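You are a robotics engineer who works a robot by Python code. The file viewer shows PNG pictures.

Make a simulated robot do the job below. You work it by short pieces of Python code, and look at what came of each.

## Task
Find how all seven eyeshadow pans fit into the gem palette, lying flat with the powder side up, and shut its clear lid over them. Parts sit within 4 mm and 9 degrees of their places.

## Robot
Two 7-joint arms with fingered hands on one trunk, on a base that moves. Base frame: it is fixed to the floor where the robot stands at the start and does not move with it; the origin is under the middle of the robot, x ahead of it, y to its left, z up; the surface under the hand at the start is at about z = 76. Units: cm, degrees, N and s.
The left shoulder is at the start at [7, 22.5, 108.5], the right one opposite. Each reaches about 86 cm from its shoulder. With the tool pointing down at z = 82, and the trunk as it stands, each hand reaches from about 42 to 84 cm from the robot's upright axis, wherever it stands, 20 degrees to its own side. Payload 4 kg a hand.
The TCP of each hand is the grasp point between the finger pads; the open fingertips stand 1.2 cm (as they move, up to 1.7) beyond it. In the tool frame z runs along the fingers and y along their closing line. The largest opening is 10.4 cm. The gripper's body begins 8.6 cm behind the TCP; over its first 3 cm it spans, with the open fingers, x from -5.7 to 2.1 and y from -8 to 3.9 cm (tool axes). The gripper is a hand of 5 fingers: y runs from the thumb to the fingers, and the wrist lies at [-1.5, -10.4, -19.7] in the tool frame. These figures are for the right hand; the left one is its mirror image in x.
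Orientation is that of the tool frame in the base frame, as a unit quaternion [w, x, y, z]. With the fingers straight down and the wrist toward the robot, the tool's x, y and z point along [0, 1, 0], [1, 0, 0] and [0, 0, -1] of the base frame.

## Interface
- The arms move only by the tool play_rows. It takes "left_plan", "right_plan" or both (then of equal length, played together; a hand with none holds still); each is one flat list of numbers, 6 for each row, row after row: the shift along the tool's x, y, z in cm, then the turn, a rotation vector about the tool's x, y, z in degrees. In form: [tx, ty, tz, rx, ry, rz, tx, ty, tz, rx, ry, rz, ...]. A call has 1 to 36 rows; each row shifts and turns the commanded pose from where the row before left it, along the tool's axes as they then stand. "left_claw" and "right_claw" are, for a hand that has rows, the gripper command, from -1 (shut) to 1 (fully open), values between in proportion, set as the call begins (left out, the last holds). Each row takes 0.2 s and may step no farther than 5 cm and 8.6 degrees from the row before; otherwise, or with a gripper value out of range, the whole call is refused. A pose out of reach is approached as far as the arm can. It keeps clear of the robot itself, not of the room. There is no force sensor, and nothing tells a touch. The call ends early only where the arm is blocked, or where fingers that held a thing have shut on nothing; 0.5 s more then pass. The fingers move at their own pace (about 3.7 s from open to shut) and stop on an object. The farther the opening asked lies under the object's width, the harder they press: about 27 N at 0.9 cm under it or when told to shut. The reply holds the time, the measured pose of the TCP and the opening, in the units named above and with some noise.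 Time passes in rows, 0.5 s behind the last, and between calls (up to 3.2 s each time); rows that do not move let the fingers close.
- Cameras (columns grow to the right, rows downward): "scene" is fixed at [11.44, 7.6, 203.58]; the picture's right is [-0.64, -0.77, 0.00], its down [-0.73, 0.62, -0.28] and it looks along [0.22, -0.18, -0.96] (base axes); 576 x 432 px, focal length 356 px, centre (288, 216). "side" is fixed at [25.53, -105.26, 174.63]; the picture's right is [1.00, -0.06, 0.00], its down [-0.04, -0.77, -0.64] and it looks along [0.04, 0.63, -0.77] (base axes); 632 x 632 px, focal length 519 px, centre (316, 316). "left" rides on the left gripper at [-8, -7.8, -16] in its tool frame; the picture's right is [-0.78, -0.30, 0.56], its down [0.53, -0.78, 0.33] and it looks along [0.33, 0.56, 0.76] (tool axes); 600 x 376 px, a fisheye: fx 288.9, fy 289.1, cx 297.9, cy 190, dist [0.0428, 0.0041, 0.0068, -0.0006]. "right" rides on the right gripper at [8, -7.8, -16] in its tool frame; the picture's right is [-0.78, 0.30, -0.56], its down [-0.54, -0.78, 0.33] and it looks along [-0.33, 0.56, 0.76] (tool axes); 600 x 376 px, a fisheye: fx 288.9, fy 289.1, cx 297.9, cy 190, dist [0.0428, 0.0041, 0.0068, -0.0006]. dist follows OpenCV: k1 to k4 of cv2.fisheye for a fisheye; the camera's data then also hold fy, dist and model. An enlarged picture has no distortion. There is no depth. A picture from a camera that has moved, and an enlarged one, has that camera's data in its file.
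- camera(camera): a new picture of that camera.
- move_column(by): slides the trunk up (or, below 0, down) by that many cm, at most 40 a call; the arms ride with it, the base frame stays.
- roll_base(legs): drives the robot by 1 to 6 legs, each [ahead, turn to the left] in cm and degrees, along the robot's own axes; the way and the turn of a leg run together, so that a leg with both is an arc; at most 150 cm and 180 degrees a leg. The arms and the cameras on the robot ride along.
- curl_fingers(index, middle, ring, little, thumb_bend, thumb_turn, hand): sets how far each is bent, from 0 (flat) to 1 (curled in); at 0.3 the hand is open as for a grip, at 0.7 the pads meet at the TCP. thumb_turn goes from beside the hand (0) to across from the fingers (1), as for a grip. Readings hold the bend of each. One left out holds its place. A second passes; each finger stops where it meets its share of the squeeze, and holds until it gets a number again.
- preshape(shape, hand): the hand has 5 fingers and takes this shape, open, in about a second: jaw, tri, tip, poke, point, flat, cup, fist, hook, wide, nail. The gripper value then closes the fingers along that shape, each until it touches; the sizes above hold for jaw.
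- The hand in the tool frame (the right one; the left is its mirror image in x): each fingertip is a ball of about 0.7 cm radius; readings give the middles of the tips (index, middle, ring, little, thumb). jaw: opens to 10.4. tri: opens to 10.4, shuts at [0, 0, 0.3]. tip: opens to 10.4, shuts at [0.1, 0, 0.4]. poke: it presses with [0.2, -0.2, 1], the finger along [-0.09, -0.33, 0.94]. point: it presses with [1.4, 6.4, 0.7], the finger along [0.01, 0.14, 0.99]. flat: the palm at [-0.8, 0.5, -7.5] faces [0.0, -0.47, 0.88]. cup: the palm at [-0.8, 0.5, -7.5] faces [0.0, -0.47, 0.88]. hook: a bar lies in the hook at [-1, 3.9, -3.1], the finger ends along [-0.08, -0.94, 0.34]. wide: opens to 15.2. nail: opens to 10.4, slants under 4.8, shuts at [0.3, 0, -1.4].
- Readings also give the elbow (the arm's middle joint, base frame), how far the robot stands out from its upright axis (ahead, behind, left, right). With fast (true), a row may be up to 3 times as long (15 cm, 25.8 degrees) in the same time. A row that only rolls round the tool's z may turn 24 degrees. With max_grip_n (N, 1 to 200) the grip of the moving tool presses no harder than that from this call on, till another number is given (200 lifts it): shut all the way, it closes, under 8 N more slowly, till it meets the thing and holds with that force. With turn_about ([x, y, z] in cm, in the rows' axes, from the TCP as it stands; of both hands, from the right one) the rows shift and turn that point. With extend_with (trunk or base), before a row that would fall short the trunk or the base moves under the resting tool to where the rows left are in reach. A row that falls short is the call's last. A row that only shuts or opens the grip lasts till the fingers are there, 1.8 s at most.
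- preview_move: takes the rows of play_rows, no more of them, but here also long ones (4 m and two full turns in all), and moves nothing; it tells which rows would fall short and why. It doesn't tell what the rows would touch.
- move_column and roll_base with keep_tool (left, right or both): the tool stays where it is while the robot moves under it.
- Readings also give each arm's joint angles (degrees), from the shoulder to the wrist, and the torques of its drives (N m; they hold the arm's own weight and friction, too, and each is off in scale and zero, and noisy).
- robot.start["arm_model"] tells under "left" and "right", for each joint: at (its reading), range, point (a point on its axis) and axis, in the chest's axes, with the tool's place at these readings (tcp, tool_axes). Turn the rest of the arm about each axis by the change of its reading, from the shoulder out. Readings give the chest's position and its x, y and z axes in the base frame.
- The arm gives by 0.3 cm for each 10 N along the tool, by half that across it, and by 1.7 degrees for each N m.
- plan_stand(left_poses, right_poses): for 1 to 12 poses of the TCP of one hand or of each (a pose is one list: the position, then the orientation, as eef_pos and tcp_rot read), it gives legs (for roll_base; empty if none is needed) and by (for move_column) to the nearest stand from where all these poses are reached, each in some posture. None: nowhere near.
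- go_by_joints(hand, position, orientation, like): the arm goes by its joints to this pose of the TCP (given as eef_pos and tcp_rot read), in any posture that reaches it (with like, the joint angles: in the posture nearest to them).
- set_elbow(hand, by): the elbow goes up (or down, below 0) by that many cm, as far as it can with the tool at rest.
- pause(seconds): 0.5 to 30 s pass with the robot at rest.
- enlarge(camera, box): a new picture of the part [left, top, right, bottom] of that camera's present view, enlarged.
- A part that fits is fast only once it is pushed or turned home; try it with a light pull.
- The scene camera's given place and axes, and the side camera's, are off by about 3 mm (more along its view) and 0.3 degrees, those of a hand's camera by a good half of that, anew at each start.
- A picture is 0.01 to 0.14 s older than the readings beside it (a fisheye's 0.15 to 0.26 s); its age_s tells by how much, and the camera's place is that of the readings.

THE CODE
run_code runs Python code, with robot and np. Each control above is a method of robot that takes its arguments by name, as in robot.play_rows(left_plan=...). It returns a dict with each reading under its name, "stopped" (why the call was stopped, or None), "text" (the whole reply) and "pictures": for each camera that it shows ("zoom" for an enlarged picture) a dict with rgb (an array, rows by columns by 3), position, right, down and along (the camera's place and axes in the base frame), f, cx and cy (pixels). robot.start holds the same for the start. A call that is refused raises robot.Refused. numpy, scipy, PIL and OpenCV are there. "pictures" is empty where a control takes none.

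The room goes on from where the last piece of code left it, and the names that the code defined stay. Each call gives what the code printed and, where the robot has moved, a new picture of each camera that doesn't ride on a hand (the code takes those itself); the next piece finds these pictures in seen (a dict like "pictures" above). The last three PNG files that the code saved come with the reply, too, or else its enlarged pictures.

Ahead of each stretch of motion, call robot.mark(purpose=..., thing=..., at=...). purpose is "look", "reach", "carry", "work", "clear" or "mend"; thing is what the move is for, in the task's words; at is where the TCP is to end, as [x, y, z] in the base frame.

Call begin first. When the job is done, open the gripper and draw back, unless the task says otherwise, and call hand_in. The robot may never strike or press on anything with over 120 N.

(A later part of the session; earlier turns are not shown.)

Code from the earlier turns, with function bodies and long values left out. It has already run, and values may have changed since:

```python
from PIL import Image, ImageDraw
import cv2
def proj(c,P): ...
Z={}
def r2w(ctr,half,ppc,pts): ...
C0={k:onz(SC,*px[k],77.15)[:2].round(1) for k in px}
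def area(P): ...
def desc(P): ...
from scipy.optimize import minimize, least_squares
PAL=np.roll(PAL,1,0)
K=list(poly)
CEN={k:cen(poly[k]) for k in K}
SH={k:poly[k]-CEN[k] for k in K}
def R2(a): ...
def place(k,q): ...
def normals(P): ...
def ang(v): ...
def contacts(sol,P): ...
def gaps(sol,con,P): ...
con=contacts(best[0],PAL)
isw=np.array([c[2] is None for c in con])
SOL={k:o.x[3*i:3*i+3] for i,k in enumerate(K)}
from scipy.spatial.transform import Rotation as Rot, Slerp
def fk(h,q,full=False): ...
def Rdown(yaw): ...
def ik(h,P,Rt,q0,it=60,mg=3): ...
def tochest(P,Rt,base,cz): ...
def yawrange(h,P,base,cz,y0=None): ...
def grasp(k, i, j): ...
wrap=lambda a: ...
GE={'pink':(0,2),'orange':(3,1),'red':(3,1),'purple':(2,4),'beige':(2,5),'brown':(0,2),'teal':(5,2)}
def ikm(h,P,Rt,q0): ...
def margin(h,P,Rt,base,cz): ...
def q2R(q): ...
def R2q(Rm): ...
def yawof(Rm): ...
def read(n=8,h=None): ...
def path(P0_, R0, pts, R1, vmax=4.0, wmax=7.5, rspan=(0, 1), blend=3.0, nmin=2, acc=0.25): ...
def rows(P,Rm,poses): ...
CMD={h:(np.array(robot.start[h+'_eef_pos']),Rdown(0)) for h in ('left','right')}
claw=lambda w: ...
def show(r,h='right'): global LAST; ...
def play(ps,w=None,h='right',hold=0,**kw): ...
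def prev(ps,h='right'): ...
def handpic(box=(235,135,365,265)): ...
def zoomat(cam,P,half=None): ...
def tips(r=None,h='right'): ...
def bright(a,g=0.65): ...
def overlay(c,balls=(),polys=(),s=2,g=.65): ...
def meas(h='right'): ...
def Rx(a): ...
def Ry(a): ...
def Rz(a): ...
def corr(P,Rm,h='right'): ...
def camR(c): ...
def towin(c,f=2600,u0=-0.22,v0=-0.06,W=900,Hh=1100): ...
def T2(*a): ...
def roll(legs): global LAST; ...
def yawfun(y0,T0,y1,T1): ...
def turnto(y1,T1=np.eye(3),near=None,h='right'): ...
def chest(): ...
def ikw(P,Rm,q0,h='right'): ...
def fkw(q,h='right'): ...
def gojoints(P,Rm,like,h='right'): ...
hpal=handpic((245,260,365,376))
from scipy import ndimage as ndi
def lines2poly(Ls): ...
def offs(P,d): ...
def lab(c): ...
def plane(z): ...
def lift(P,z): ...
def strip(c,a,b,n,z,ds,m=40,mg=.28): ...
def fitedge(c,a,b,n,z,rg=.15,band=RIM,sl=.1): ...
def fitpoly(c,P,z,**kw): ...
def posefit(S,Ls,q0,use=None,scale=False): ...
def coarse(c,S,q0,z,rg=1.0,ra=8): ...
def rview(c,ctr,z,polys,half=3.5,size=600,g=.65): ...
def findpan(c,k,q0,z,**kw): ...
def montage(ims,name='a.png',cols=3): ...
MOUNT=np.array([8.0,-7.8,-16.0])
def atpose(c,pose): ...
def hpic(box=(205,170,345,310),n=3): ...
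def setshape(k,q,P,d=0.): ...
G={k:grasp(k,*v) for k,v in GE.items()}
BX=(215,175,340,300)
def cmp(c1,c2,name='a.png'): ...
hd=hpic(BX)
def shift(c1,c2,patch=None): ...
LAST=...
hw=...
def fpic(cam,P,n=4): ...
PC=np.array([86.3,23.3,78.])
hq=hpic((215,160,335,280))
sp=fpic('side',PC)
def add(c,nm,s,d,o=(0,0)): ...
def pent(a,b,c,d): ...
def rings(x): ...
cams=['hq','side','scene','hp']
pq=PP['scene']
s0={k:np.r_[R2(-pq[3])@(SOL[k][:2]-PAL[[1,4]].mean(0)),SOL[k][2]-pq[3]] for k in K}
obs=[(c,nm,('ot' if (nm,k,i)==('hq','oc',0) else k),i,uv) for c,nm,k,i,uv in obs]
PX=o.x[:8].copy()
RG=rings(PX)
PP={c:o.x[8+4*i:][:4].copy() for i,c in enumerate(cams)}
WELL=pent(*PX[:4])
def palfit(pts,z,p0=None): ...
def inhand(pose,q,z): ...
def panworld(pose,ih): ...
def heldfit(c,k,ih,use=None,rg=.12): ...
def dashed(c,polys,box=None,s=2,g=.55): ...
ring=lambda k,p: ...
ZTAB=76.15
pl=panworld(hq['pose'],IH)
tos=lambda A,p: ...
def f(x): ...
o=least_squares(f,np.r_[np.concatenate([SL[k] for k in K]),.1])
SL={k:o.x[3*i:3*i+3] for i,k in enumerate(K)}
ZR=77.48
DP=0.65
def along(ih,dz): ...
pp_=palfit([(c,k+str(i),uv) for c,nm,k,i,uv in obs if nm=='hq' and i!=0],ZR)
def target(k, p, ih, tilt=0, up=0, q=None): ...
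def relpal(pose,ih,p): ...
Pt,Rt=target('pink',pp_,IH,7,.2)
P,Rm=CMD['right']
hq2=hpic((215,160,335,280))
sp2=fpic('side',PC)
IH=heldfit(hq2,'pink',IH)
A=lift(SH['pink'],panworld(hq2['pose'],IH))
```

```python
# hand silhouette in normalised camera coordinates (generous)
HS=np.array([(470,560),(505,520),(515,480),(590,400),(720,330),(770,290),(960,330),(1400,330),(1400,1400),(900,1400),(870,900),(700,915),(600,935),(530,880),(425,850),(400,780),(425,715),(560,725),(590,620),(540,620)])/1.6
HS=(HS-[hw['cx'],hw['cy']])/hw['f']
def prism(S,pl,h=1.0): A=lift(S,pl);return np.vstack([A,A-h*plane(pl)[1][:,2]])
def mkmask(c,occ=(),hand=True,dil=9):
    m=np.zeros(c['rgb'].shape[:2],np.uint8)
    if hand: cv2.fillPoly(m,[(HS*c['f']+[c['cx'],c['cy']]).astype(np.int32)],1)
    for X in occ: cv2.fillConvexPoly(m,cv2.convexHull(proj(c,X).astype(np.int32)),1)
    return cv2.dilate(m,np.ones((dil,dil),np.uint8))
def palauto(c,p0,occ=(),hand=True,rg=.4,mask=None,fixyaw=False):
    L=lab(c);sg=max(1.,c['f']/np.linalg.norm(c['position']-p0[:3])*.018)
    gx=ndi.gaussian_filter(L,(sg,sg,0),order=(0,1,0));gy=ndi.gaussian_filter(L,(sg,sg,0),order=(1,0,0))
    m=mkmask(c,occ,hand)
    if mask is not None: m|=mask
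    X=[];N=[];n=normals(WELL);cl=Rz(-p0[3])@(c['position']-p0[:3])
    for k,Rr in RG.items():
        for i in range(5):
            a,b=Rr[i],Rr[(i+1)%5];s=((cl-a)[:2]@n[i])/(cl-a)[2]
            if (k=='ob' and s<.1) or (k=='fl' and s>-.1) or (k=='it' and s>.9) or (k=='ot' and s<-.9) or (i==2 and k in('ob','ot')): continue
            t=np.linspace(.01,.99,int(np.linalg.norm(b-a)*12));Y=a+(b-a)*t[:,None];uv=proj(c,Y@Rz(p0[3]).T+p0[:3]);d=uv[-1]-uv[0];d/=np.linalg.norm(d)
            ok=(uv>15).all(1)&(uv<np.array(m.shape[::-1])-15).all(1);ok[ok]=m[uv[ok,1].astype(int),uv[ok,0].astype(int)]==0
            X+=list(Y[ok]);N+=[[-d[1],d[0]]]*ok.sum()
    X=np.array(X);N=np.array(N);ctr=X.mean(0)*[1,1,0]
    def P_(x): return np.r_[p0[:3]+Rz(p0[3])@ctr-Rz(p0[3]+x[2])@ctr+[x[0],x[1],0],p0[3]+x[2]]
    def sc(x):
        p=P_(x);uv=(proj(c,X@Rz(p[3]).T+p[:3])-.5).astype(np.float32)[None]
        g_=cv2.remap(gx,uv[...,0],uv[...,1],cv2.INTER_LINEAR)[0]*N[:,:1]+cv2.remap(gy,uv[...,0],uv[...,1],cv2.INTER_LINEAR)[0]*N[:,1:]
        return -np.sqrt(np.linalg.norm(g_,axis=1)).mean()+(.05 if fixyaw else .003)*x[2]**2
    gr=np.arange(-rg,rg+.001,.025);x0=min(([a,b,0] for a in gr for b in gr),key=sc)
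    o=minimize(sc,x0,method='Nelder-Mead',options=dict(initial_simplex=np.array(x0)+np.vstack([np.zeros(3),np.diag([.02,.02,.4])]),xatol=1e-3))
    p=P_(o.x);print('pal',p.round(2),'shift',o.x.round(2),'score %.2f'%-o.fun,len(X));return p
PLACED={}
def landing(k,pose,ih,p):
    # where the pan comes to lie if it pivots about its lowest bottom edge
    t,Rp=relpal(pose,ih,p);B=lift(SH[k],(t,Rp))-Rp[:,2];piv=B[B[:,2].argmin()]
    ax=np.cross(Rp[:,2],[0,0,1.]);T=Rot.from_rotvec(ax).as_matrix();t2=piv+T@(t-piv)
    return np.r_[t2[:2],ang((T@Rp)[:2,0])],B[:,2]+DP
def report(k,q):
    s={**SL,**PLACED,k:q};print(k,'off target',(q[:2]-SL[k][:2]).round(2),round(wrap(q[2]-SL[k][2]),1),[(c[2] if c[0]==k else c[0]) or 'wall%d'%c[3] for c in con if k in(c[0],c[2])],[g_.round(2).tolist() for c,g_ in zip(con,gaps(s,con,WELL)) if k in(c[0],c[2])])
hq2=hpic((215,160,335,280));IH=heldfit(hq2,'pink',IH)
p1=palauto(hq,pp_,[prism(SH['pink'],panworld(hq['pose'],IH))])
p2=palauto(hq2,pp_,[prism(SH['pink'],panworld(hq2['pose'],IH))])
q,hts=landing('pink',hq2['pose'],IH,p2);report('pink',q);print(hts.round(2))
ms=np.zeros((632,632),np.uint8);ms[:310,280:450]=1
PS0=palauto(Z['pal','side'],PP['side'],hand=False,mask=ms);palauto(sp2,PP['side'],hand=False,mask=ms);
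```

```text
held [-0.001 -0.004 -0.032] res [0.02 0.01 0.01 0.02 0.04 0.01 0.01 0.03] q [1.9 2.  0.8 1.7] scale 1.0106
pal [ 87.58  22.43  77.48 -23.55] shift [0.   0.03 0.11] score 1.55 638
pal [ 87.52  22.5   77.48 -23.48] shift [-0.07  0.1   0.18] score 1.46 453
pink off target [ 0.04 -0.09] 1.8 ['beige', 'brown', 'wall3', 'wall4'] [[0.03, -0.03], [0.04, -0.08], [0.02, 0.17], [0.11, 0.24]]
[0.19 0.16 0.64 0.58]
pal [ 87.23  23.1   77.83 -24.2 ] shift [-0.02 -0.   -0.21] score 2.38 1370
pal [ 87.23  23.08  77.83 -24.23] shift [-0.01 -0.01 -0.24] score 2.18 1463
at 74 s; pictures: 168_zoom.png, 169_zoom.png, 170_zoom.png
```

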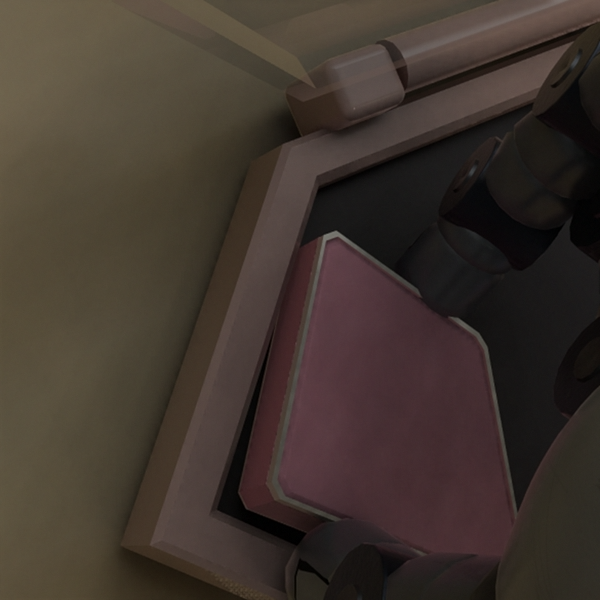

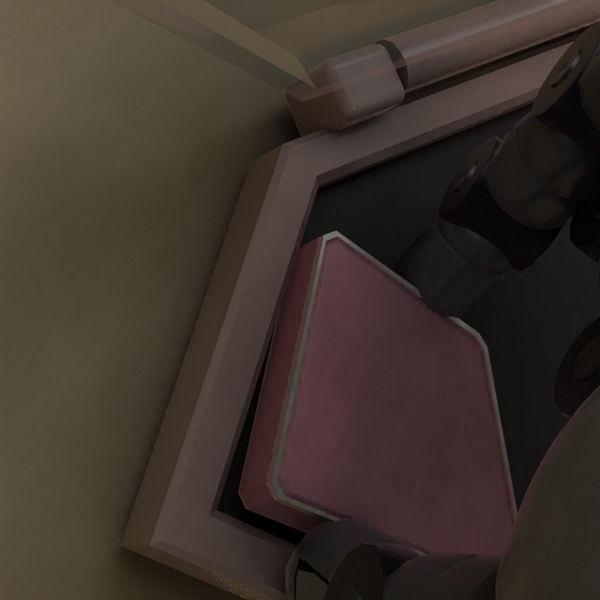

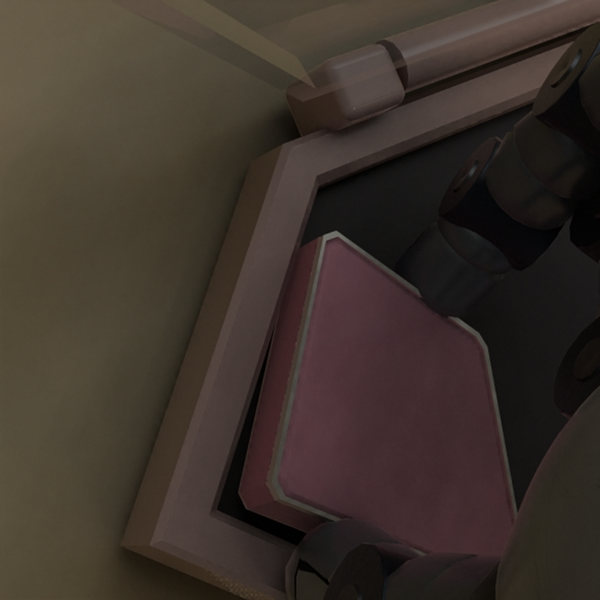

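```python
BQ=(215,160,335,280)
def check(k,p,box=BQ,use=None,side=False,rg=.3):
    global IH,HQ,SPQ
    HQ=hpic(box);IH=heldfit(HQ,k,IH,use);pl=panworld(HQ['pose'],IH)
    occ=[prism(SH[k],pl)]+[prism(place(j,qq)@R2(p[3]).T+p[:2],p[2]+1-DP,.35) for j,qq in PLACED.items()]
    p=palauto(HQ,p,occ,rg=rg);q,hts=landing(k,HQ['pose'],IH,p);report(k,q);print('heights',hts.round(2))
    A=lift(SH[k],pl);oth=[lift(place(j,qq)@R2(p[3]).T+p[:2],p[2]+1-DP) for j,qq in PLACED.items()]
    ims=[dashed(HQ,[A,ring('it',p),ring('ot',p)]+oth,None,1.3)]
    if side:
        SPQ=fpic('side',PC,2);B=(A-p[:3])@Rz(p[3])@Rz(PS0[3]).T+PS0[:3];u=proj(SPQ,B.mean(0)).astype(int)
        ims.append(dashed(SPQ,[B,ring('it',PS0)],(u[0]-97,u[1]-97,u[0]+98,u[1]+98),4))
    montage(ims,cols=2);return p
Pt,Rt=target('pink',p2,IH,7,.27);print(Pt-CMD['right'][0],yawof(Rt))
play(path(*CMD['right'],[Pt],Rt,vmax=.3),hold=1)
p3=check('pink',p2)
```

```text
[-0.00495341  0.09025507  0.06903773] -77.44281802844375
t 74.8 stop None pos [89.98 27.21 78.37] err [ 0.09 -0.03 -0.06] yaw -77.4 roterr [0.13 0.13 0.1 ] w 3.32
  tips [0.05, 2.21, 0.45] [-0.09, -2.39, 0.23] q [72.2, 48.9, -77.1, 70.5, 60.1, -109.8, 139.8] tau [15.4, 1.92, 5.13, 0.92, -0.48, -0.52, 0.02] elbow [71.95, 7.91, 101.71] base [18.98, 19.96, 44.3] chest [18.84, 20.22, 108.49]
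held [-0.024 -0.006  0.6  ] res [-0.01 -0.01 -0.    0.02 -0.01 -0.   -0.    0.02] q [1.9 2.  0.9 1.7] scale 0.9999
pal [ 87.42  22.58  77.48 -24.66] shift [-0.01 -0.01 -1.18] score 1.44 455
pink off target [ 0.03 -0.05] 1.8 ['beige', 'brown', 'wall3', 'wall4'] [[0.07, 0.01], [0.08, -0.04], [-0.01, 0.15], [0.07, 0.21]]
heights [0.25 0.23 0.71 0.64]
at 75 s; pictures: scene, side, a.png
```

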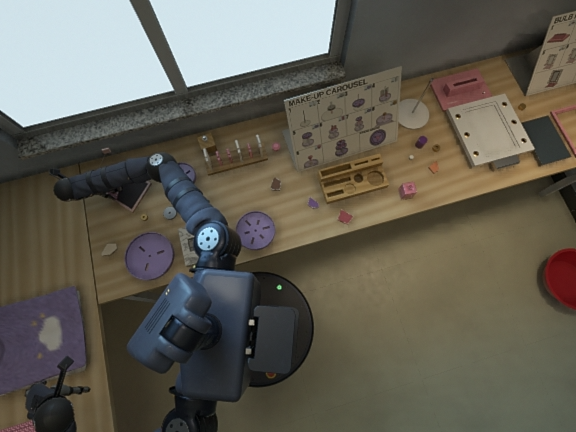

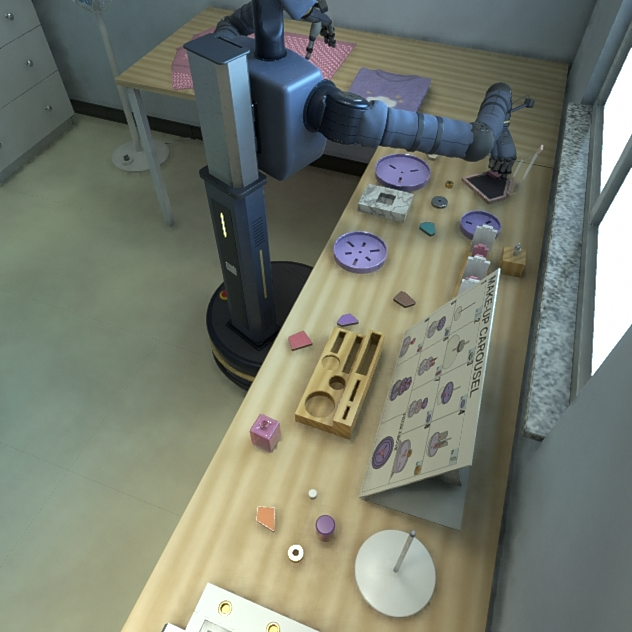

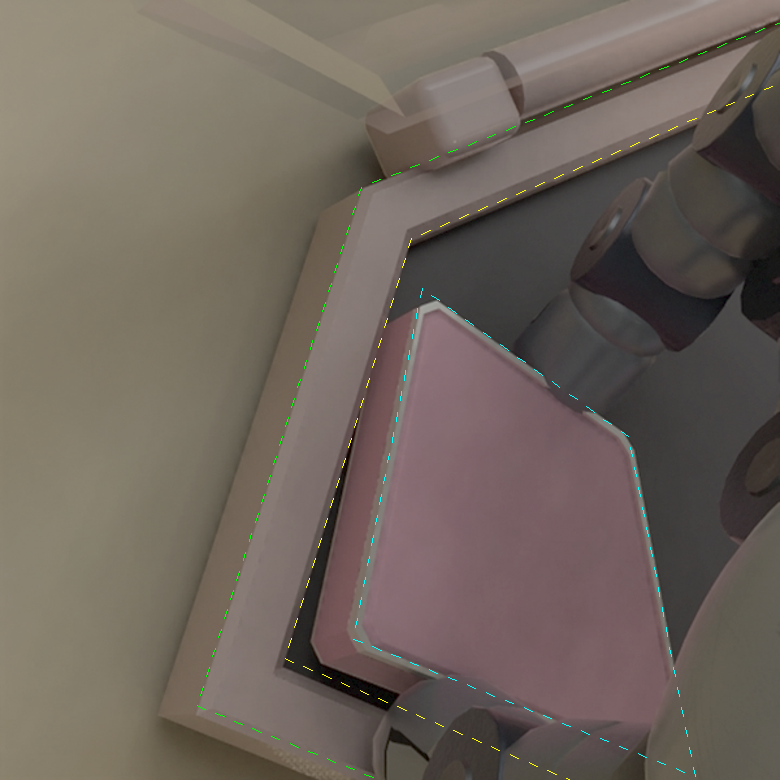

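```python
def sidepal(mask=None,rg=.4):
    global SPQ,PS0
    SPQ=fpic('side',PC,2);PS0=palauto(SPQ,PS0,hand=False,mask=mask,rg=rg);return PS0
sidepal(ms)
P,Rm=CMD['right']
robot.mark(purpose='clear',thing='pink eyeshadow pan',at=[float(x) for x in P+[-1,0,4]])
ps=[(P+[0,0,.03*i],Rm) for i in range(1,5)];ps+=path(ps[-1][0],Rm,[P+[0,0,2],P+[-1,0,4]],Rm,vmax=1.)
play(ps,w=4.2)
def after(k,p,box=(190,160,340,310),rg=.5):
    global HQ
    HQ=hpic(box);W=lambda q,p:np.r_[p[:2]+R2(p[3])@q[:2],q[2]+p[3]];cur={**PLACED,k:PLACED.get(k,SL[k])}
    p=palauto(HQ,p,[prism(place(j,W(qq,p)),p[2]+1-DP,.35) for j,qq in cur.items()],rg=rg)
    q,P_=findpan(HQ,k,W(cur[k],p),p[2]+1-DP,rg=.5,ra=6);ql=np.r_[R2(-p[3])@(q[:2]-p[:2]),q[2]-p[3]];report(k,ql);PLACED[k]=ql
    SP=fpic('side',PC,2)
    montage([dashed(HQ,[lift(place(k,q),p[2]+1-DP),ring('it',p)],None,1.3),dashed(SP,[lift(place(k,W(ql,PS0)),PS0[2]+1-DP)],(135,170,475,510),780/340)],cols=2);return p
p4=after('pink',p3);sidepal(ms)
```

```text
pal [ 87.23  23.08  77.83 -24.24] shift [ 0.   -0.01 -0.03] score 2.18 1463
t 77.8 stop None pos [88.95 27.34 82.45] err [0.06 0.1  0.02] yaw -77.3 roterr [0.14 0.02 0.1 ] w 4.21
  tips [-0.03, 2.76, 0.44] [0.0, -2.87, 0.29] q [79.9, 51.2, -83.2, 75.3, 66.0, -112.4, 142.5] tau [15.09, 1.54, 5.54, 0.64, -0.46, -0.62, -0.07] elbow [72.27, 7.03, 104.75] base [18.98, 19.96, 44.3] chest [18.78, 20.27, 108.44]
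pal [ 87.44  22.48  77.48 -24.35] shift [ 0.01 -0.08  0.31] score 1.67 775
pink [89.48 27.2  89.27] res 0.046 q [3.  2.6 2.4 2.5] area 13.87 [3.12 4.02 4.48 3.86] [125.7  76.2  94.   64.2]
pink off target [ 0.03 -0.07] 0.2 ['beige', 'brown', 'wall3', 'wall4'] [[-0.0, 0.02], [0.04, 0.02], [0.07, 0.11], [0.13, 0.15]]
pal [ 87.23  23.09  77.83 -24.23] shift [-0.    0.    0.01] score 2.21 1463
at 78 s; pictures: scene, side, a.png
```

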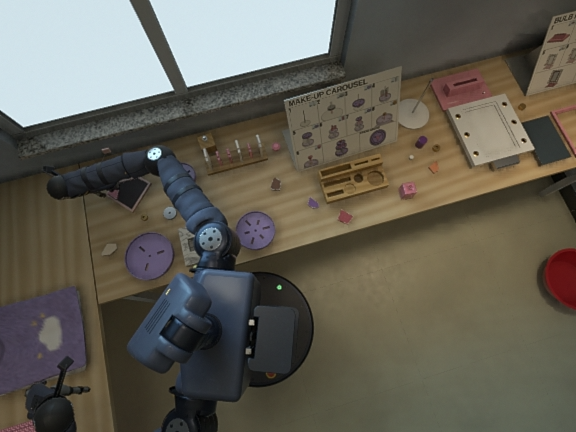

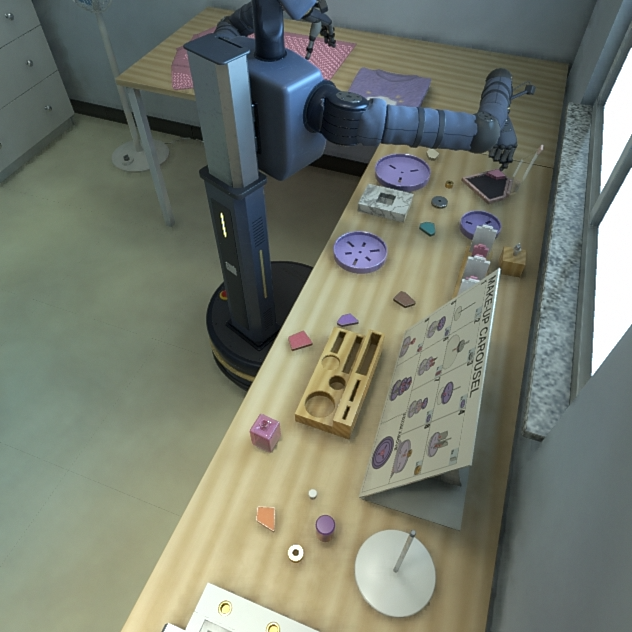

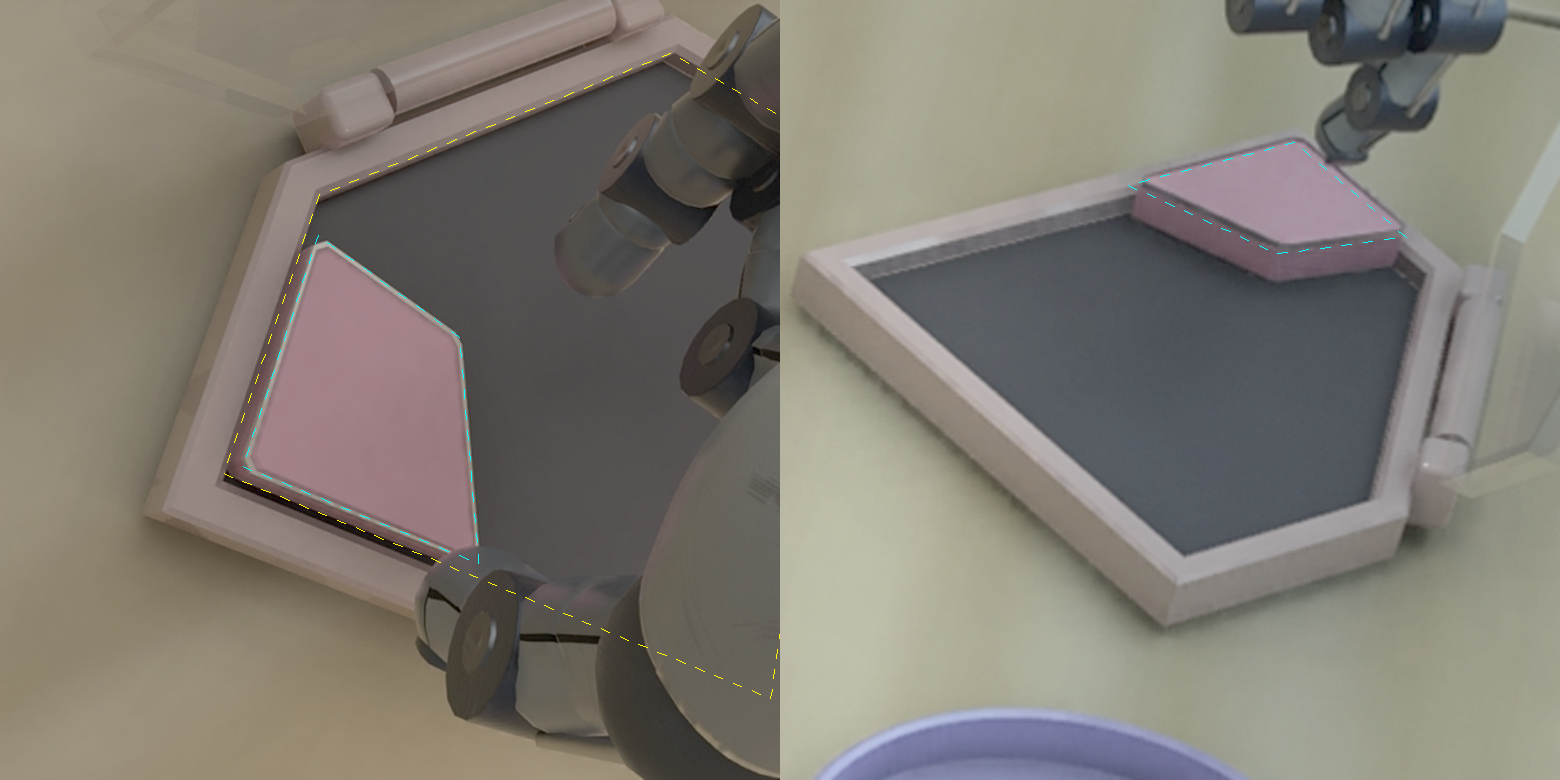

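```python
from scipy.signal import find_peaks
HA=hpic((190,160,340,310),4)
def prof(c,p,i,t0,t1):
    Wl=WELL@R2(p[3]).T+p[:2];a,b=Wl[i],Wl[(i+1)%5];n=normals(Wl)[i];A,B=a+(b-a)*t0,a+(b-a)*t1
    ds=np.arange(-1.2,2.4,.005);best=None
    for sl in np.arange(-.08,.081,.01):
        t,S=strip(c,A-n*sl,B+n*sl,n,p[2],ds,m=120,mg=0.01);g_=np.linalg.norm(ndi.gaussian_filter1d(S.mean(0),2,axis=0,order=1),axis=1)
        if best is None or (g_**2).sum()>best[0]: best=((g_**2).sum(),g_,sl)
    g_=best[1];pk,_=find_peaks(g_,prominence=.12);v=c['position']-np.r_[A,p[2]]
    print(i,'slope %.2f'%(v[:2]@n/v[2]),'ang %.2f'%np.degrees(-2*best[2]/np.linalg.norm(B-A)),[(round(float(ds[j]),2),round(float(g_[j]),1)) for j in pk])
pz=np.array([87.6,22.47,77.62,-23.8])
prof(HA,pz,2,.1,.8);prof(HA,pz,3,.2,.9);prof(HA,pz,4,.03,.3);prof(hq,pz,2,.5,.8);prof(hq,pz,3,.1,.9);prof(hq,pz,4,.01,.07)
for i in (0,1,3,4): prof(Z['pal','side'],PS0,i,.1,.9)
for i in (0,1,2,4): prof(hpal,PP['hp'],i,*[(.1,.6),(.5,.9),(.1,.9),0,(.55,.95)][i])
base=LAST['robot x, y, heading']
for b in (base,(19,20,20),(19,20,0),(19,20,-20),(19,20,-40),(8,9,0),(0,0,0),(0,0,20),(0,0,44)):
    print(b,' '.join('%s %.0f'%(k,margin('right',[*CEN[k],77.2],Rdown(G[k]['yaw']),b,108.5)[1]) for k in ('orange','red','purple','brown','teal','beige')),'red20 %.0f'%margin('right',[*CEN['red'],77.2],Rdown(20),b,108.5)[1])
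Image.new('RGB',(8,8)).save('a.png')
```

```text
2 slope -0.06 ang -0.38 [(-0.25, 1.8), (-0.18, 2.1), (-0.04, 1.0), (0.49, 2.7), (0.58, 0.6), (0.66, 2.6), (0.7, 0.6), (0.75, 0.4), (1.09, 0.3), (1.19, 0.9), (1.3, 0.3), (1.59, 0.6), (1.75, 0.2)]
3 slope 0.29 ang 0.00 [(-0.31, 2.8), (-0.25, 3.3), (-0.1, 0.4), (0.06, 2.1), (0.58, 0.4), (0.71, 1.3), (0.98, 0.7)]
4 slope 0.17 ang -0.37 [(-0.23, 1.2), (-0.17, 2.8), (-0.11, 3.3), (0.05, 2.3), (0.17, 2.2), (0.29, 2.3), (0.81, 0.7), (0.93, 1.0), (1.06, 1.4)]
2 slope -0.04 ang 0.00 [(-0.08, 2.1), (-0.02, 1.8), (0.12, 1.3), (0.64, 3.2), (0.73, 0.9), (0.81, 3.1), (0.86, 0.7), (0.91, 0.4), (1.24, 0.3), (1.33, 1.1), (1.44, 0.4), (1.74, 0.8), (1.89, 0.2)]
3 slope 0.36 ang 0.00 [(-1.18, 0.6), (-0.84, 0.9), (0.05, 2.3), (0.13, 1.4), (0.65, 0.2), (0.79, 1.6), (1.13, 1.0)]
4 slope 0.19 ang 0.00 [(0.05, 2.3), (0.16, 0.7), (0.69, 0.2), (0.8, 0.9), (0.95, 2.0)]
0 slope 1.06 ang 0.00 [(0.0, 0.3), (0.12, 2.3), (0.66, 0.4), (0.88, 1.0), (2.02, 0.8), (2.28, 0.4)]
1 slope 0.97 ang 0.00 [(0.16, 2.0), (0.69, 0.2), (0.9, 1.0), (1.94, 0.6), (2.3, 0.3)]
3 slope -1.14 ang 0.29 [(-0.69, 0.8), (-0.58, 0.5), (-0.12, 1.4), (0.19, 0.3), (0.72, 0.5)]
4 slope -1.12 ang 0.25 [(-0.65, 0.8), (-0.54, 0.3), (-0.09, 1.5), (0.74, 0.6)]
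0 slope 0.82 ang 0.40 [(0.1, 3.5), (0.64, 1.6), (0.82, 1.5), (1.65, 2.3), (1.77, 1.1)]
1 slope -1.20 ang 0.00 [(-0.72, 1.3), (-0.66, 1.3), (-0.15, 1.9), (0.16, 1.0), (0.69, 0.9)]
2 slope -1.63 ang 0.17 [(-0.93, 0.7), (-0.84, 0.5), (-0.15, 1.4), (0.22, 0.2), (0.75, 0.4), (0.99, 0.8), (1.9, 0.2), (2.36, 0.3)]
4 slope 0.66 ang 0.25 [(0.14, 2.8), (0.24, 0.2), (0.71, 2.4), (0.87, 1.5), (1.54, 1.8), (1.65, 0.8)]
[18.98, 19.96, 44.3] orange -12 red 15 purple 10 brown 16 teal 21 beige 18 red20 -16
(19, 20, 20) orange -7 red 3 purple -2 brown 0 teal 29 beige 19 red20 13
(19, 20, 0) orange -4 red 20 purple -3 brown 2 teal 41 beige -2 red20 0
(19, 20, -20) orange -4 red 30 purple 1 brown -1 teal 36 beige -11 red20 23
(19, 20, -40) orange -6 red 22 purple 14 brown 3 teal 8 beige -18 red20 29
(8, 9, 0) orange 32 red 21 purple -1 brown 5 teal 38 beige -12 red20 6
(0, 0, 0) orange 22 red 18 purple 6 brown 0 teal -1 beige -21 red20 -2
(0, 0, 20) orange 33 red 14 purple -0 brown 10 teal 38 beige -12 red20 -1
(0, 0, 44) orange 6 red 1 purple -4 brown 8 teal 42 beige -5 red20 -2
at 78 s; pictures: a.png
```

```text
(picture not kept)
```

```python
WELL=offs(pent(*PX[:4]),.03);DP=.56;ZR=77.6
RG={k:np.c_[offs(WELL,o),np.full(5,z)] for k,(o,z) in dict(it=(0,-.145),ic=(.14,0),fl=(-.05,-DP),oc=(.67,0),ot=(.76,-.12),ob=(.76,-1.17)).items()}
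def retile(wg=.07):
    global SL
    free=[k for k in K if k not in PLACED]
    def f(x):
        s={**PLACED,**{k:x[3*i:3*i+3] for i,k in enumerate(free)}}
        return ((gaps(s,con,WELL)-np.where(isw,wg,x[-1])[:,None])[[c[0] in free or c[2] in free for c in con]]).ravel()
    o=least_squares(f,np.r_[np.concatenate([SL[k] for k in free]),.1]);SL={**SL,**{k:o.x[3*i:3*i+3] for i,k in enumerate(free)}};print('gap',o.x[-1].round(3),'std',o.fun.std().round(3))
keep=dict(PLACED);PLACED={};retile();PLACED=keep
PS0=palauto(Z['pal','side'],PS0,hand=False)
p4=after('pink',np.r_[p4[:2],ZR,p4[3]])
def sidepan(k,use=None):
    q0=PLACED[k];q,P_=findpan(SPQ,k,np.r_[PS0[:2]+R2(PS0[3])@q0[:2],q0[2]+PS0[3]],PS0[2]+1-DP,rg=.3,ra=3);ql=np.r_[R2(-PS0[3])@(q[:2]-PS0[:2]),q[2]-PS0[3]];report(k,ql);return ql
qs=sidepan('pink');print(IH[0].round(2),lift(SH['pink'],IH).round(2))
```

```text
gap 0.139 std 0.025
pal [ 87.23  23.12  77.83 -24.06] shift [0.   0.02 0.17] score 2.34 2021
pal [ 87.42  22.56  77.6  -24.23] shift [-0.03  0.09  0.12] score 1.87 861
pink [89.53 27.29 89.32] res 0.017 q [3.  2.7 2.4 2.5] area 13.61 [3.09 3.98 4.44 3.83] [125.9  76.2  93.9  64.1]
pink off target [ 0.11 -0.09] 0.2 ['beige', 'brown', 'wall3', 'wall4'] [[-0.01, 0.0], [0.09, 0.07], [0.02, 0.06], [0.19, 0.2]]
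pink [89.38 27.98 89.67] res 0.04 q [1.3 1.3 1.2 1.3] area 13.01 [3.02 3.88 4.33 3.76] [125.3  76.4  94.2  64.1]
pink off target [0.1  0.05] 0.4 ['beige', 'brown', 'wall3', 'wall4'] [[0.11, 0.12], [0.21, 0.18], [-0.08, -0.03], [0.08, 0.1]]
[-0.39 -0.    0.14] [[-1.23  1.81  0.16]
 [ 1.84  1.98  0.17]
 [ 1.11 -1.9   0.11]
 [-3.28 -1.38  0.12]]
at 78 s; pictures: a.png
```

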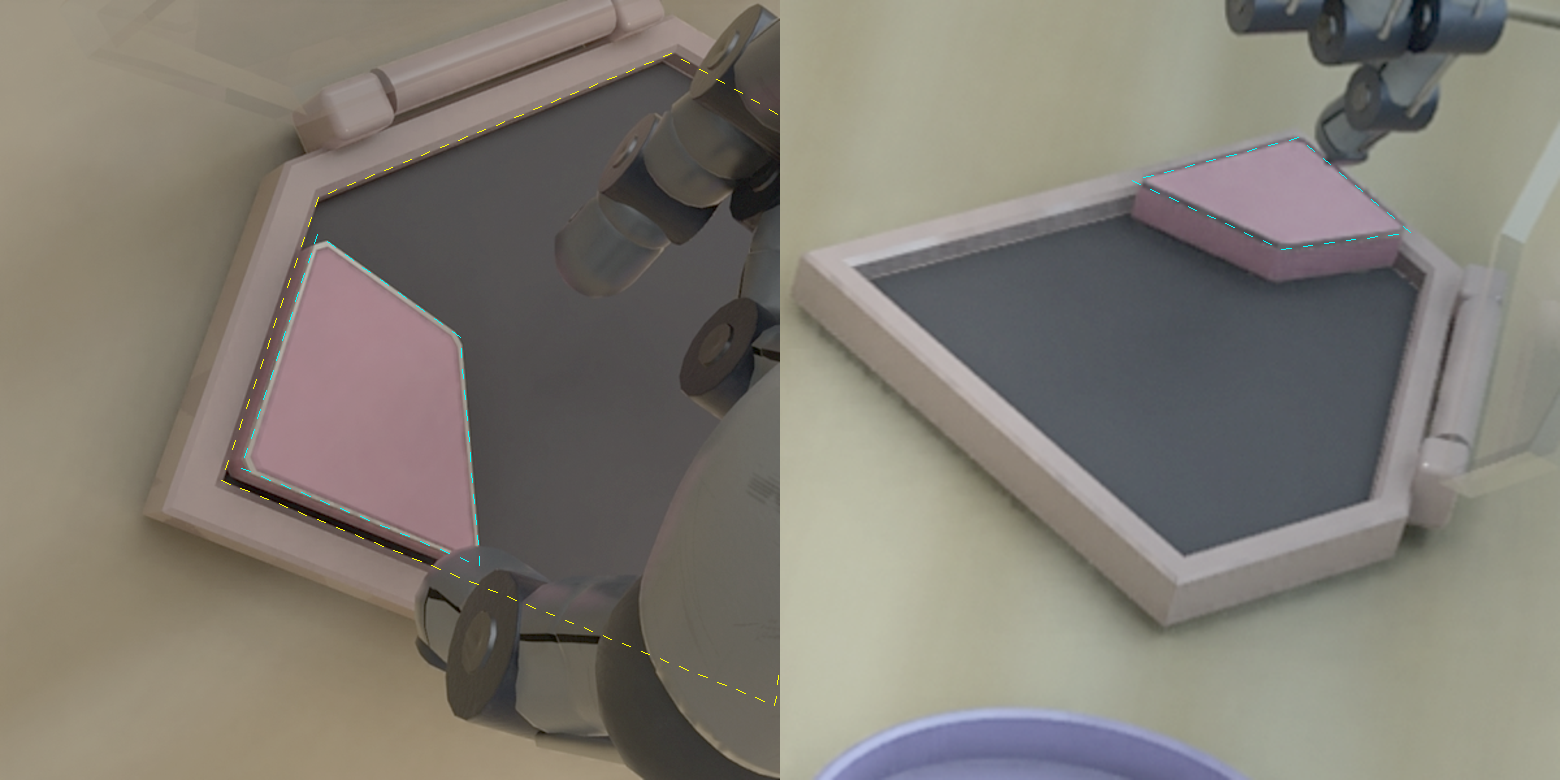

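```python
DP=.52;PLACED['pink']=PLACED['pink']+[0,.03,0]
POS={'beige':np.array([72.75,40.75,0.]),'teal':np.array([64.2,4.9,-.5]),'brown':np.array([52.9,-21.2,0]),'purple':np.array([38.0,-27.0,-.4]),'red':np.array([26.2,-32.5,-.5]),'orange':np.array([18.4,-72.45,-.4])}
GP={k:dict(skew=0,dx=0,lean=0) for k in K};GP['beige']=dict(skew=-5,dx=.2,lean=6)
def pickpose(k,z):
    q=POS[k];g=G[k];a=GP[k];yw=g['yaw']+q[2]+a['skew']
    return np.r_[q[:2]+R2(q[2])@g['mid'],z]+Rdown(yw)[:,0]*(a['dx']-.35*np.sin(np.radians(a['lean']))),yw,Rx(-.8)@Ry(a['lean'])
def margins(k):
    P,yw,T=pickpose(k,0);A=place(k,POS[k]);n=normals(A);d=Rdown(yw)[:2,1];c=(P+Rdown(yw)@T@[0,0,.35])[:2];o=[]
    for e,s in zip(GE[k],(1,-1)):
        t=((A[e]-c)@n[e]+.6)/(s*d@n[e]);x=c+s*d*t-.6*n[e];o.append((np.linalg.norm(x-A[e]).round(2),np.linalg.norm(x-A[(e+1)%len(A)]).round(2),t.round(2)))
    print(k,'contacts',np.array(o).tolist());return o[0][2]+o[1][2]-1.2
def look(k,box=(205,185,335,315),z=77.15):
    global HQ,PFIT
    HQ=hpic(box);q,PFIT=findpan(HQ,k,POS[k],z);POS[k]=q;print('model',round(area(SH[k]),2),*desc(SH[k]));rview(HQ,q[:2],z,[PFIT,place(k,q)],half=3.8,size=640).save('a.png')
k='beige';wk=margins(k);Pg,yw,T=pickpose(k,80.3)
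robot.mark(purpose='reach',thing='beige eyeshadow pan',at=[float(Pg[0]),float(Pg[1]),77.2])
P,Rm=CMD['right'];ps=path(P,Rm,[Pg+[1.5,-1.5,3],Pg],turnto(yw,T),vmax=3,blend=4,rspan=(0,.9))
if prev(ps): play(ps,w=wk+1.1,hold=1);look(k)
```

```text
beige contacts [[2.35, 0.89, 2.66], [2.16, 0.87, 2.73]]
10 every row is in reach
t 80.2 stop None pos [72.99 41.01 80.3 ] err [0.09 0.17 0.  ] yaw -40.2 roterr [ 0.1  -0.15  0.03] w 5.08
  tips [-0.08, 3.27, 0.43] [-0.01, -3.43, 0.21] q [88.4, 34.7, -103.6, 101.4, 63.4, -107.4, 153.5] tau [15.66, -0.12, 5.48, 0.32, -0.55, -0.55, -0.08] elbow [71.7, 16.73, 107.2] base [18.98, 19.96, 44.3] chest [18.78, 20.26, 108.48]
beige [72.45 40.6  -0.25] res 0.065 q [1.9 2.3 2.9 2.8 1.8 1.8] area 17.14 [3.18 1.94 3.3  4.07 0.84 3.07] [144.1 115.9 107.8 115.4 134.  102.9]
model 17.16 [3.15 2.02 3.24 3.96 0.94 3.03] [144.  116.1 107.2 115.7 138.6  98.4]
at 80 s; pictures: scene, side, a.png
```

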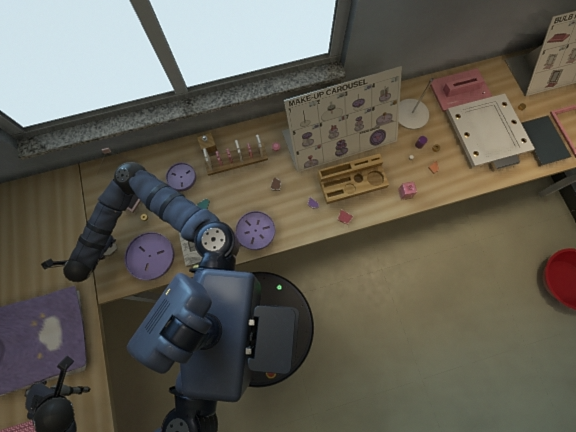

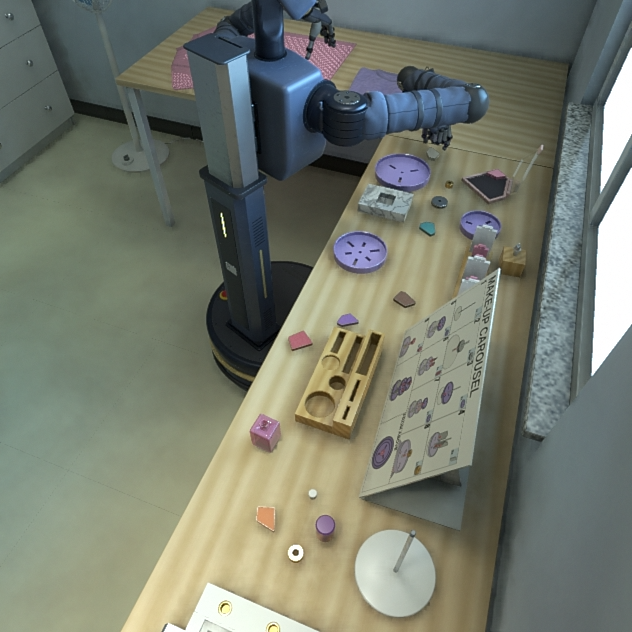

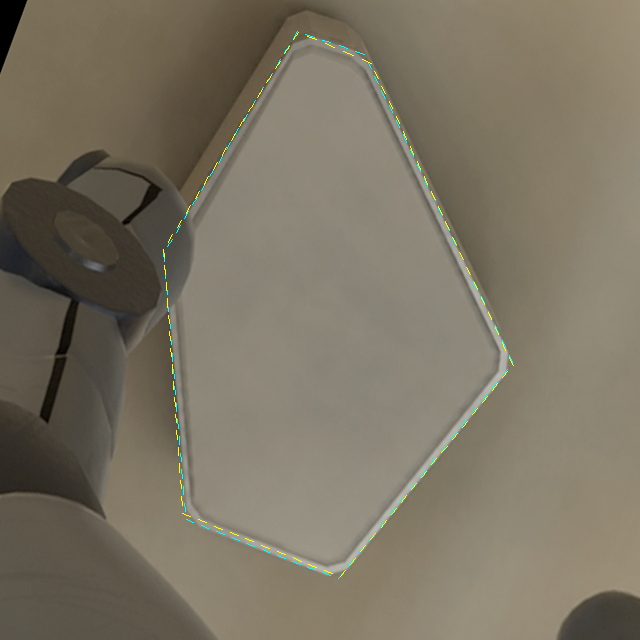

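```python
setshape('beige',POS['beige'],PFIT);G['beige']=grasp('beige',*GE['beige'])
dM=np.array([.28,-.12,0]);MOUNT=MOUNT+dM;PW=np.r_[p4[:2]+(Rdown(-77)@dM)[:2],77.6,-24.1]
look('beige');wk=margins('beige')
def descend(k,z=77.22):
    Pg,yw,T=pickpose(k,z);P,Rm=CMD['right']
    play(path(P,Rm,[Pg+[0,0,1.6],Pg],Rdown(yw)@T,vmax=.8,blend=1,rspan=(0,.6)),hold=1)
def grip(k,wk,under=.55,z=77.12):
    global IH,HG0,HG1,HG2
    HG0=hpic(BX,2);q,_=findpan(HG0,k,POS[k],z,rg=.5,ra=3);print('seen off',(q-POS[k]).round(2))
    if np.linalg.norm((q-POS[k])[:2])>.35: dashed(HG0,[lift(place(k,q),z)],None,1.3).save('a.png');raise RuntimeError('off')
    POS[k]=q;play([CMD['right']],w=wk-under,hold=3,max_grip_n=4);print(LAST['right_bend'])
    HG1=hpic(BX,2);q,_=findpan(HG1,k,q,z,rg=.5,ra=5);IH=inhand(HG1['pose'],q,z)
    montage([dashed(HG0,[lift(place(k,POS[k]),z)],None,1.),dashed(HG1,[lift(place(k,q),z)],None,1.)])
descend('beige');grip('beige',wk,.65)
```

```text
beige [72.54 40.86 -0.27] res 0.005 q [2.  2.3 2.9 2.8 1.8 1.8] area 17.18 [3.19 1.94 3.3  4.08 0.83 3.07] [144.1 115.9 107.8 115.4 134.  102.9]
model 17.14 [3.18 1.94 3.3  4.07 0.84 3.07] [144.1 115.9 107.8 115.4 134.  102.9]
beige contacts [[2.4, 0.9, 2.64], [2.18, 0.89, 2.72]]
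t 81.7 stop None pos [72.87 41.08 77.23] err [0.18 0.12 0.01] yaw -40.2 roterr [ 0.11 -0.15 -0.14] w 5.08
  tips [-0.08, 3.27, 0.43] [-0.01, -3.43, 0.21] q [85.0, 33.8, -104.6, 99.6, 60.8, -105.2, 154.6] tau [15.73, -0.48, 5.28, 0.68, -0.57, -0.6, -0.03] elbow [71.72, 17.15, 105.37] base [18.98, 19.96, 44.3] chest [18.78, 20.27, 108.48]
beige [72.48 40.9  -0.08] res 0.046 q [1.7 0.4 2.4 2.7 1.9 2.2] area 17.17 [3.27 1.94 3.23 4.08 0.83 3.06] [144.1 111.8 111.9 115.2 134.1 102.9]
seen off [-0.06  0.04  0.19]
t 83.2 stop None pos [72.87 41.06 77.24] err [0.18 0.1  0.02] yaw -40.2 roterr [ 0.11 -0.15 -0.14] w 3.83
  tips [-0.08, 2.62, 0.43] [0.04, -2.76, 0.27] q [85.0, 33.8, -104.6, 99.7, 60.8, -105.2, 154.6] tau [16.14, -0.69, 5.24, 0.67, -0.5, -0.64, -0.01] elbow [71.72, 17.15, 105.37] base [18.98, 19.96, 44.3] chest [18.78, 20.27, 108.48]
[0.54, 0.98, 0.99, 1.0, 0.55, 1.0]
beige [72.53 40.85 -0.15] res 0.143 q [1.6 0.3 2.3 2.6 1.7 1.6] area 17.0 [2.93 2.08 3.24 4.08 0.84 3.11] [144.2 119.9 103.7 115.6 133.7 102.9]
at 83 s; pictures: scene, side, a.png
```

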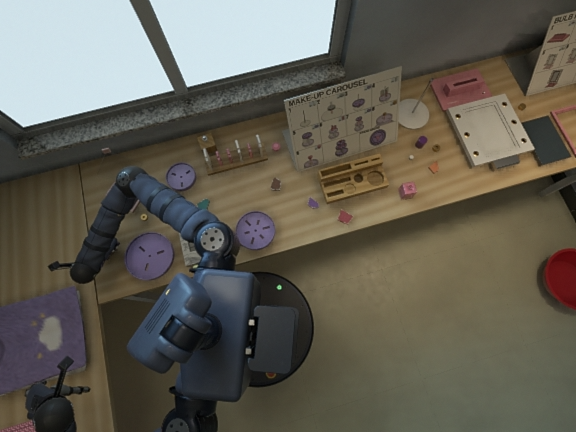

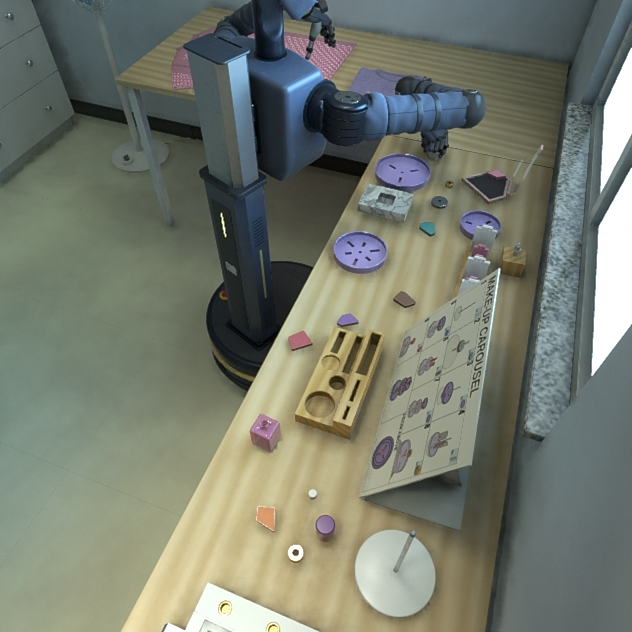

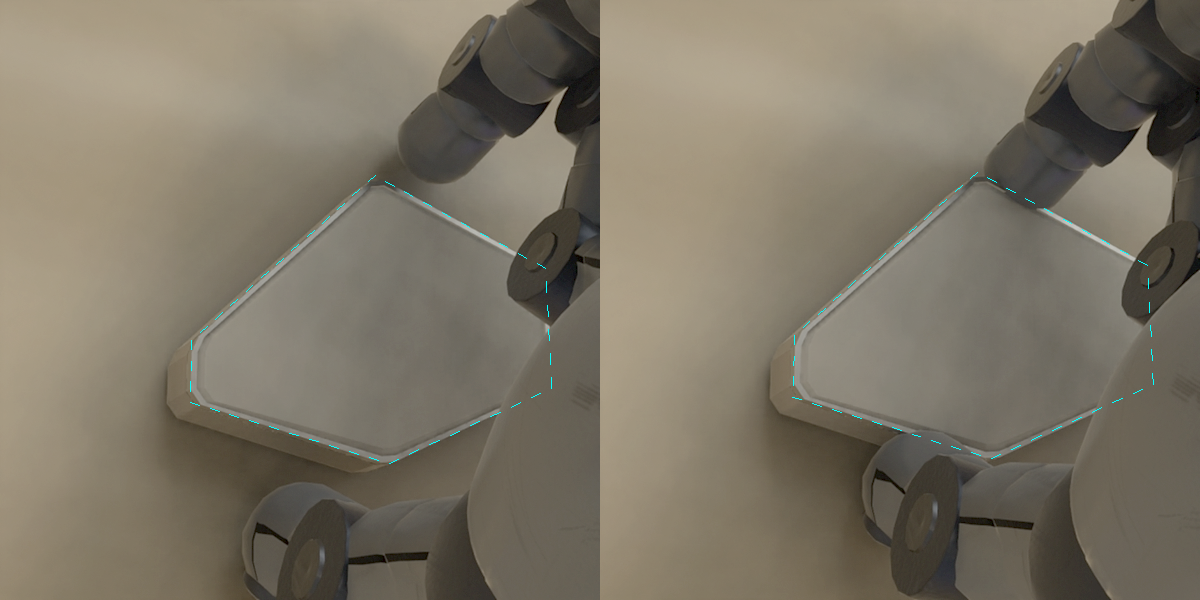

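```python
def liftcheck(k,dz=1.5,use=None):
    global IH,HG2
    P,Rm=CMD['right'];play(path(P,Rm,[P+[0,0,dz]],Rm,vmax=.6),max_grip_n=4)
    HG2=hpic(BX,2);old=IH;IH=heldfit(HG2,k,IH,use);d=np.linalg.norm(IH[0]-old[0])
    if d>.12 or LAST['right_grip_width']<G[k]['w']-.8:
        dashed(HG2,[lift(SH[k],panworld(HG2['pose'],IH))],None,1.3).save('a.png');raise RuntimeError('moved')
def rto(Rt,y1=None,near=None):
    y=yawof(Rt);y=y if y1 is None else y1+wrap(y-y1);return turnto(y,Rdown(y).T@Rt,near)
retile(.08)
k='beige';UE=[0,2,3,4,5];Pt,Rt=target(k,PW,IH,9,1.8)
robot.mark(purpose='carry',thing='beige eyeshadow pan',at=[float(x) for x in Pt-[0,0,1.4]])
liftcheck(k,use=UE)
P,Rm=CMD['right'];ps=path(P,Rm,[P+[1,-1,2.3],Pt+[-1.5,1.5,1],Pt],rto(Rt),vmax=1.8,wmax=5,blend=2,rspan=(0.05,.92))
if prev(ps): play(ps,hold=1,max_grip_n=4);p1=check(k,PW,(205,160,340,295),UE,True,rg=.5)
```

```text
gap 0.115 std 0.021
t 84.3 stop None pos [72.79 41.2  78.73] err [0.1  0.24 0.01] yaw -40.2 roterr [ 0.11 -0.15 -0.14] w 3.88
  tips [0.02, 2.68, 0.4] [0.04, -2.76, 0.27] q [87.2, 34.1, -104.8, 100.7, 62.6, -105.9, 154.5] tau [16.43, -0.12, 5.51, 0.51, -0.5, -0.74, -0.05] elbow [71.58, 16.65, 106.69] base [18.98, 19.96, 44.3] chest [18.78, 20.28, 108.42]
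held [ 0.006 -0.012 -1.2  ] res [ 0.01 -0.01 -0.02 -0.01  0.02  0.01 -0.01 -0.01 -0.   -0.  ] q [1.5 0.3 2.3 2.6 1.7 1.7] scale 0.9968
20 every row is in reach
t 88.6 stop None pos [90.09 23.24 80.15] err [ 0.1  -0.04 -0.11] yaw -90.1 roterr [-0.04 -0.08  0.09] w 3.87
  tips [0.05, 2.59, 0.38] [0.04, -2.76, 0.27] q [86.3, 56.8, -97.8, 78.1, 73.9, -103.4, 158.0] tau [14.61, 0.52, 5.3, 0.05, -0.47, -0.48, -0.04] elbow [72.23, 3.83, 106.44] base [18.98, 19.96, 44.3] chest [18.98, 20.18, 108.35]
held [-0.038 -0.007 -0.02 ] res [ 0.03  0.    0.   -0.    0.01 -0.02  0.01  0.01 -0.01 -0.05] q [1.  0.3 1.3 2.2 1.8 1.1] scale 1.0015
pal [ 87.73  22.75  77.6  -24.32] shift [ 0.07 -0.01 -0.22] score 1.85 353
beige off target [-0.1  -0.03] -1.0 ['brown', 'teal', 'purple', 'wall2', 'wall3', 'pink'] [[0.08, -0.01], [0.04, -0.02], [0.19, 0.11], [0.2, 0.11], [0.19, 0.18], [0.09, 0.05]]
heights [2.41 2.07 1.78 1.78 2.35 2.48]
at 89 s; pictures: scene, side, a.png
```

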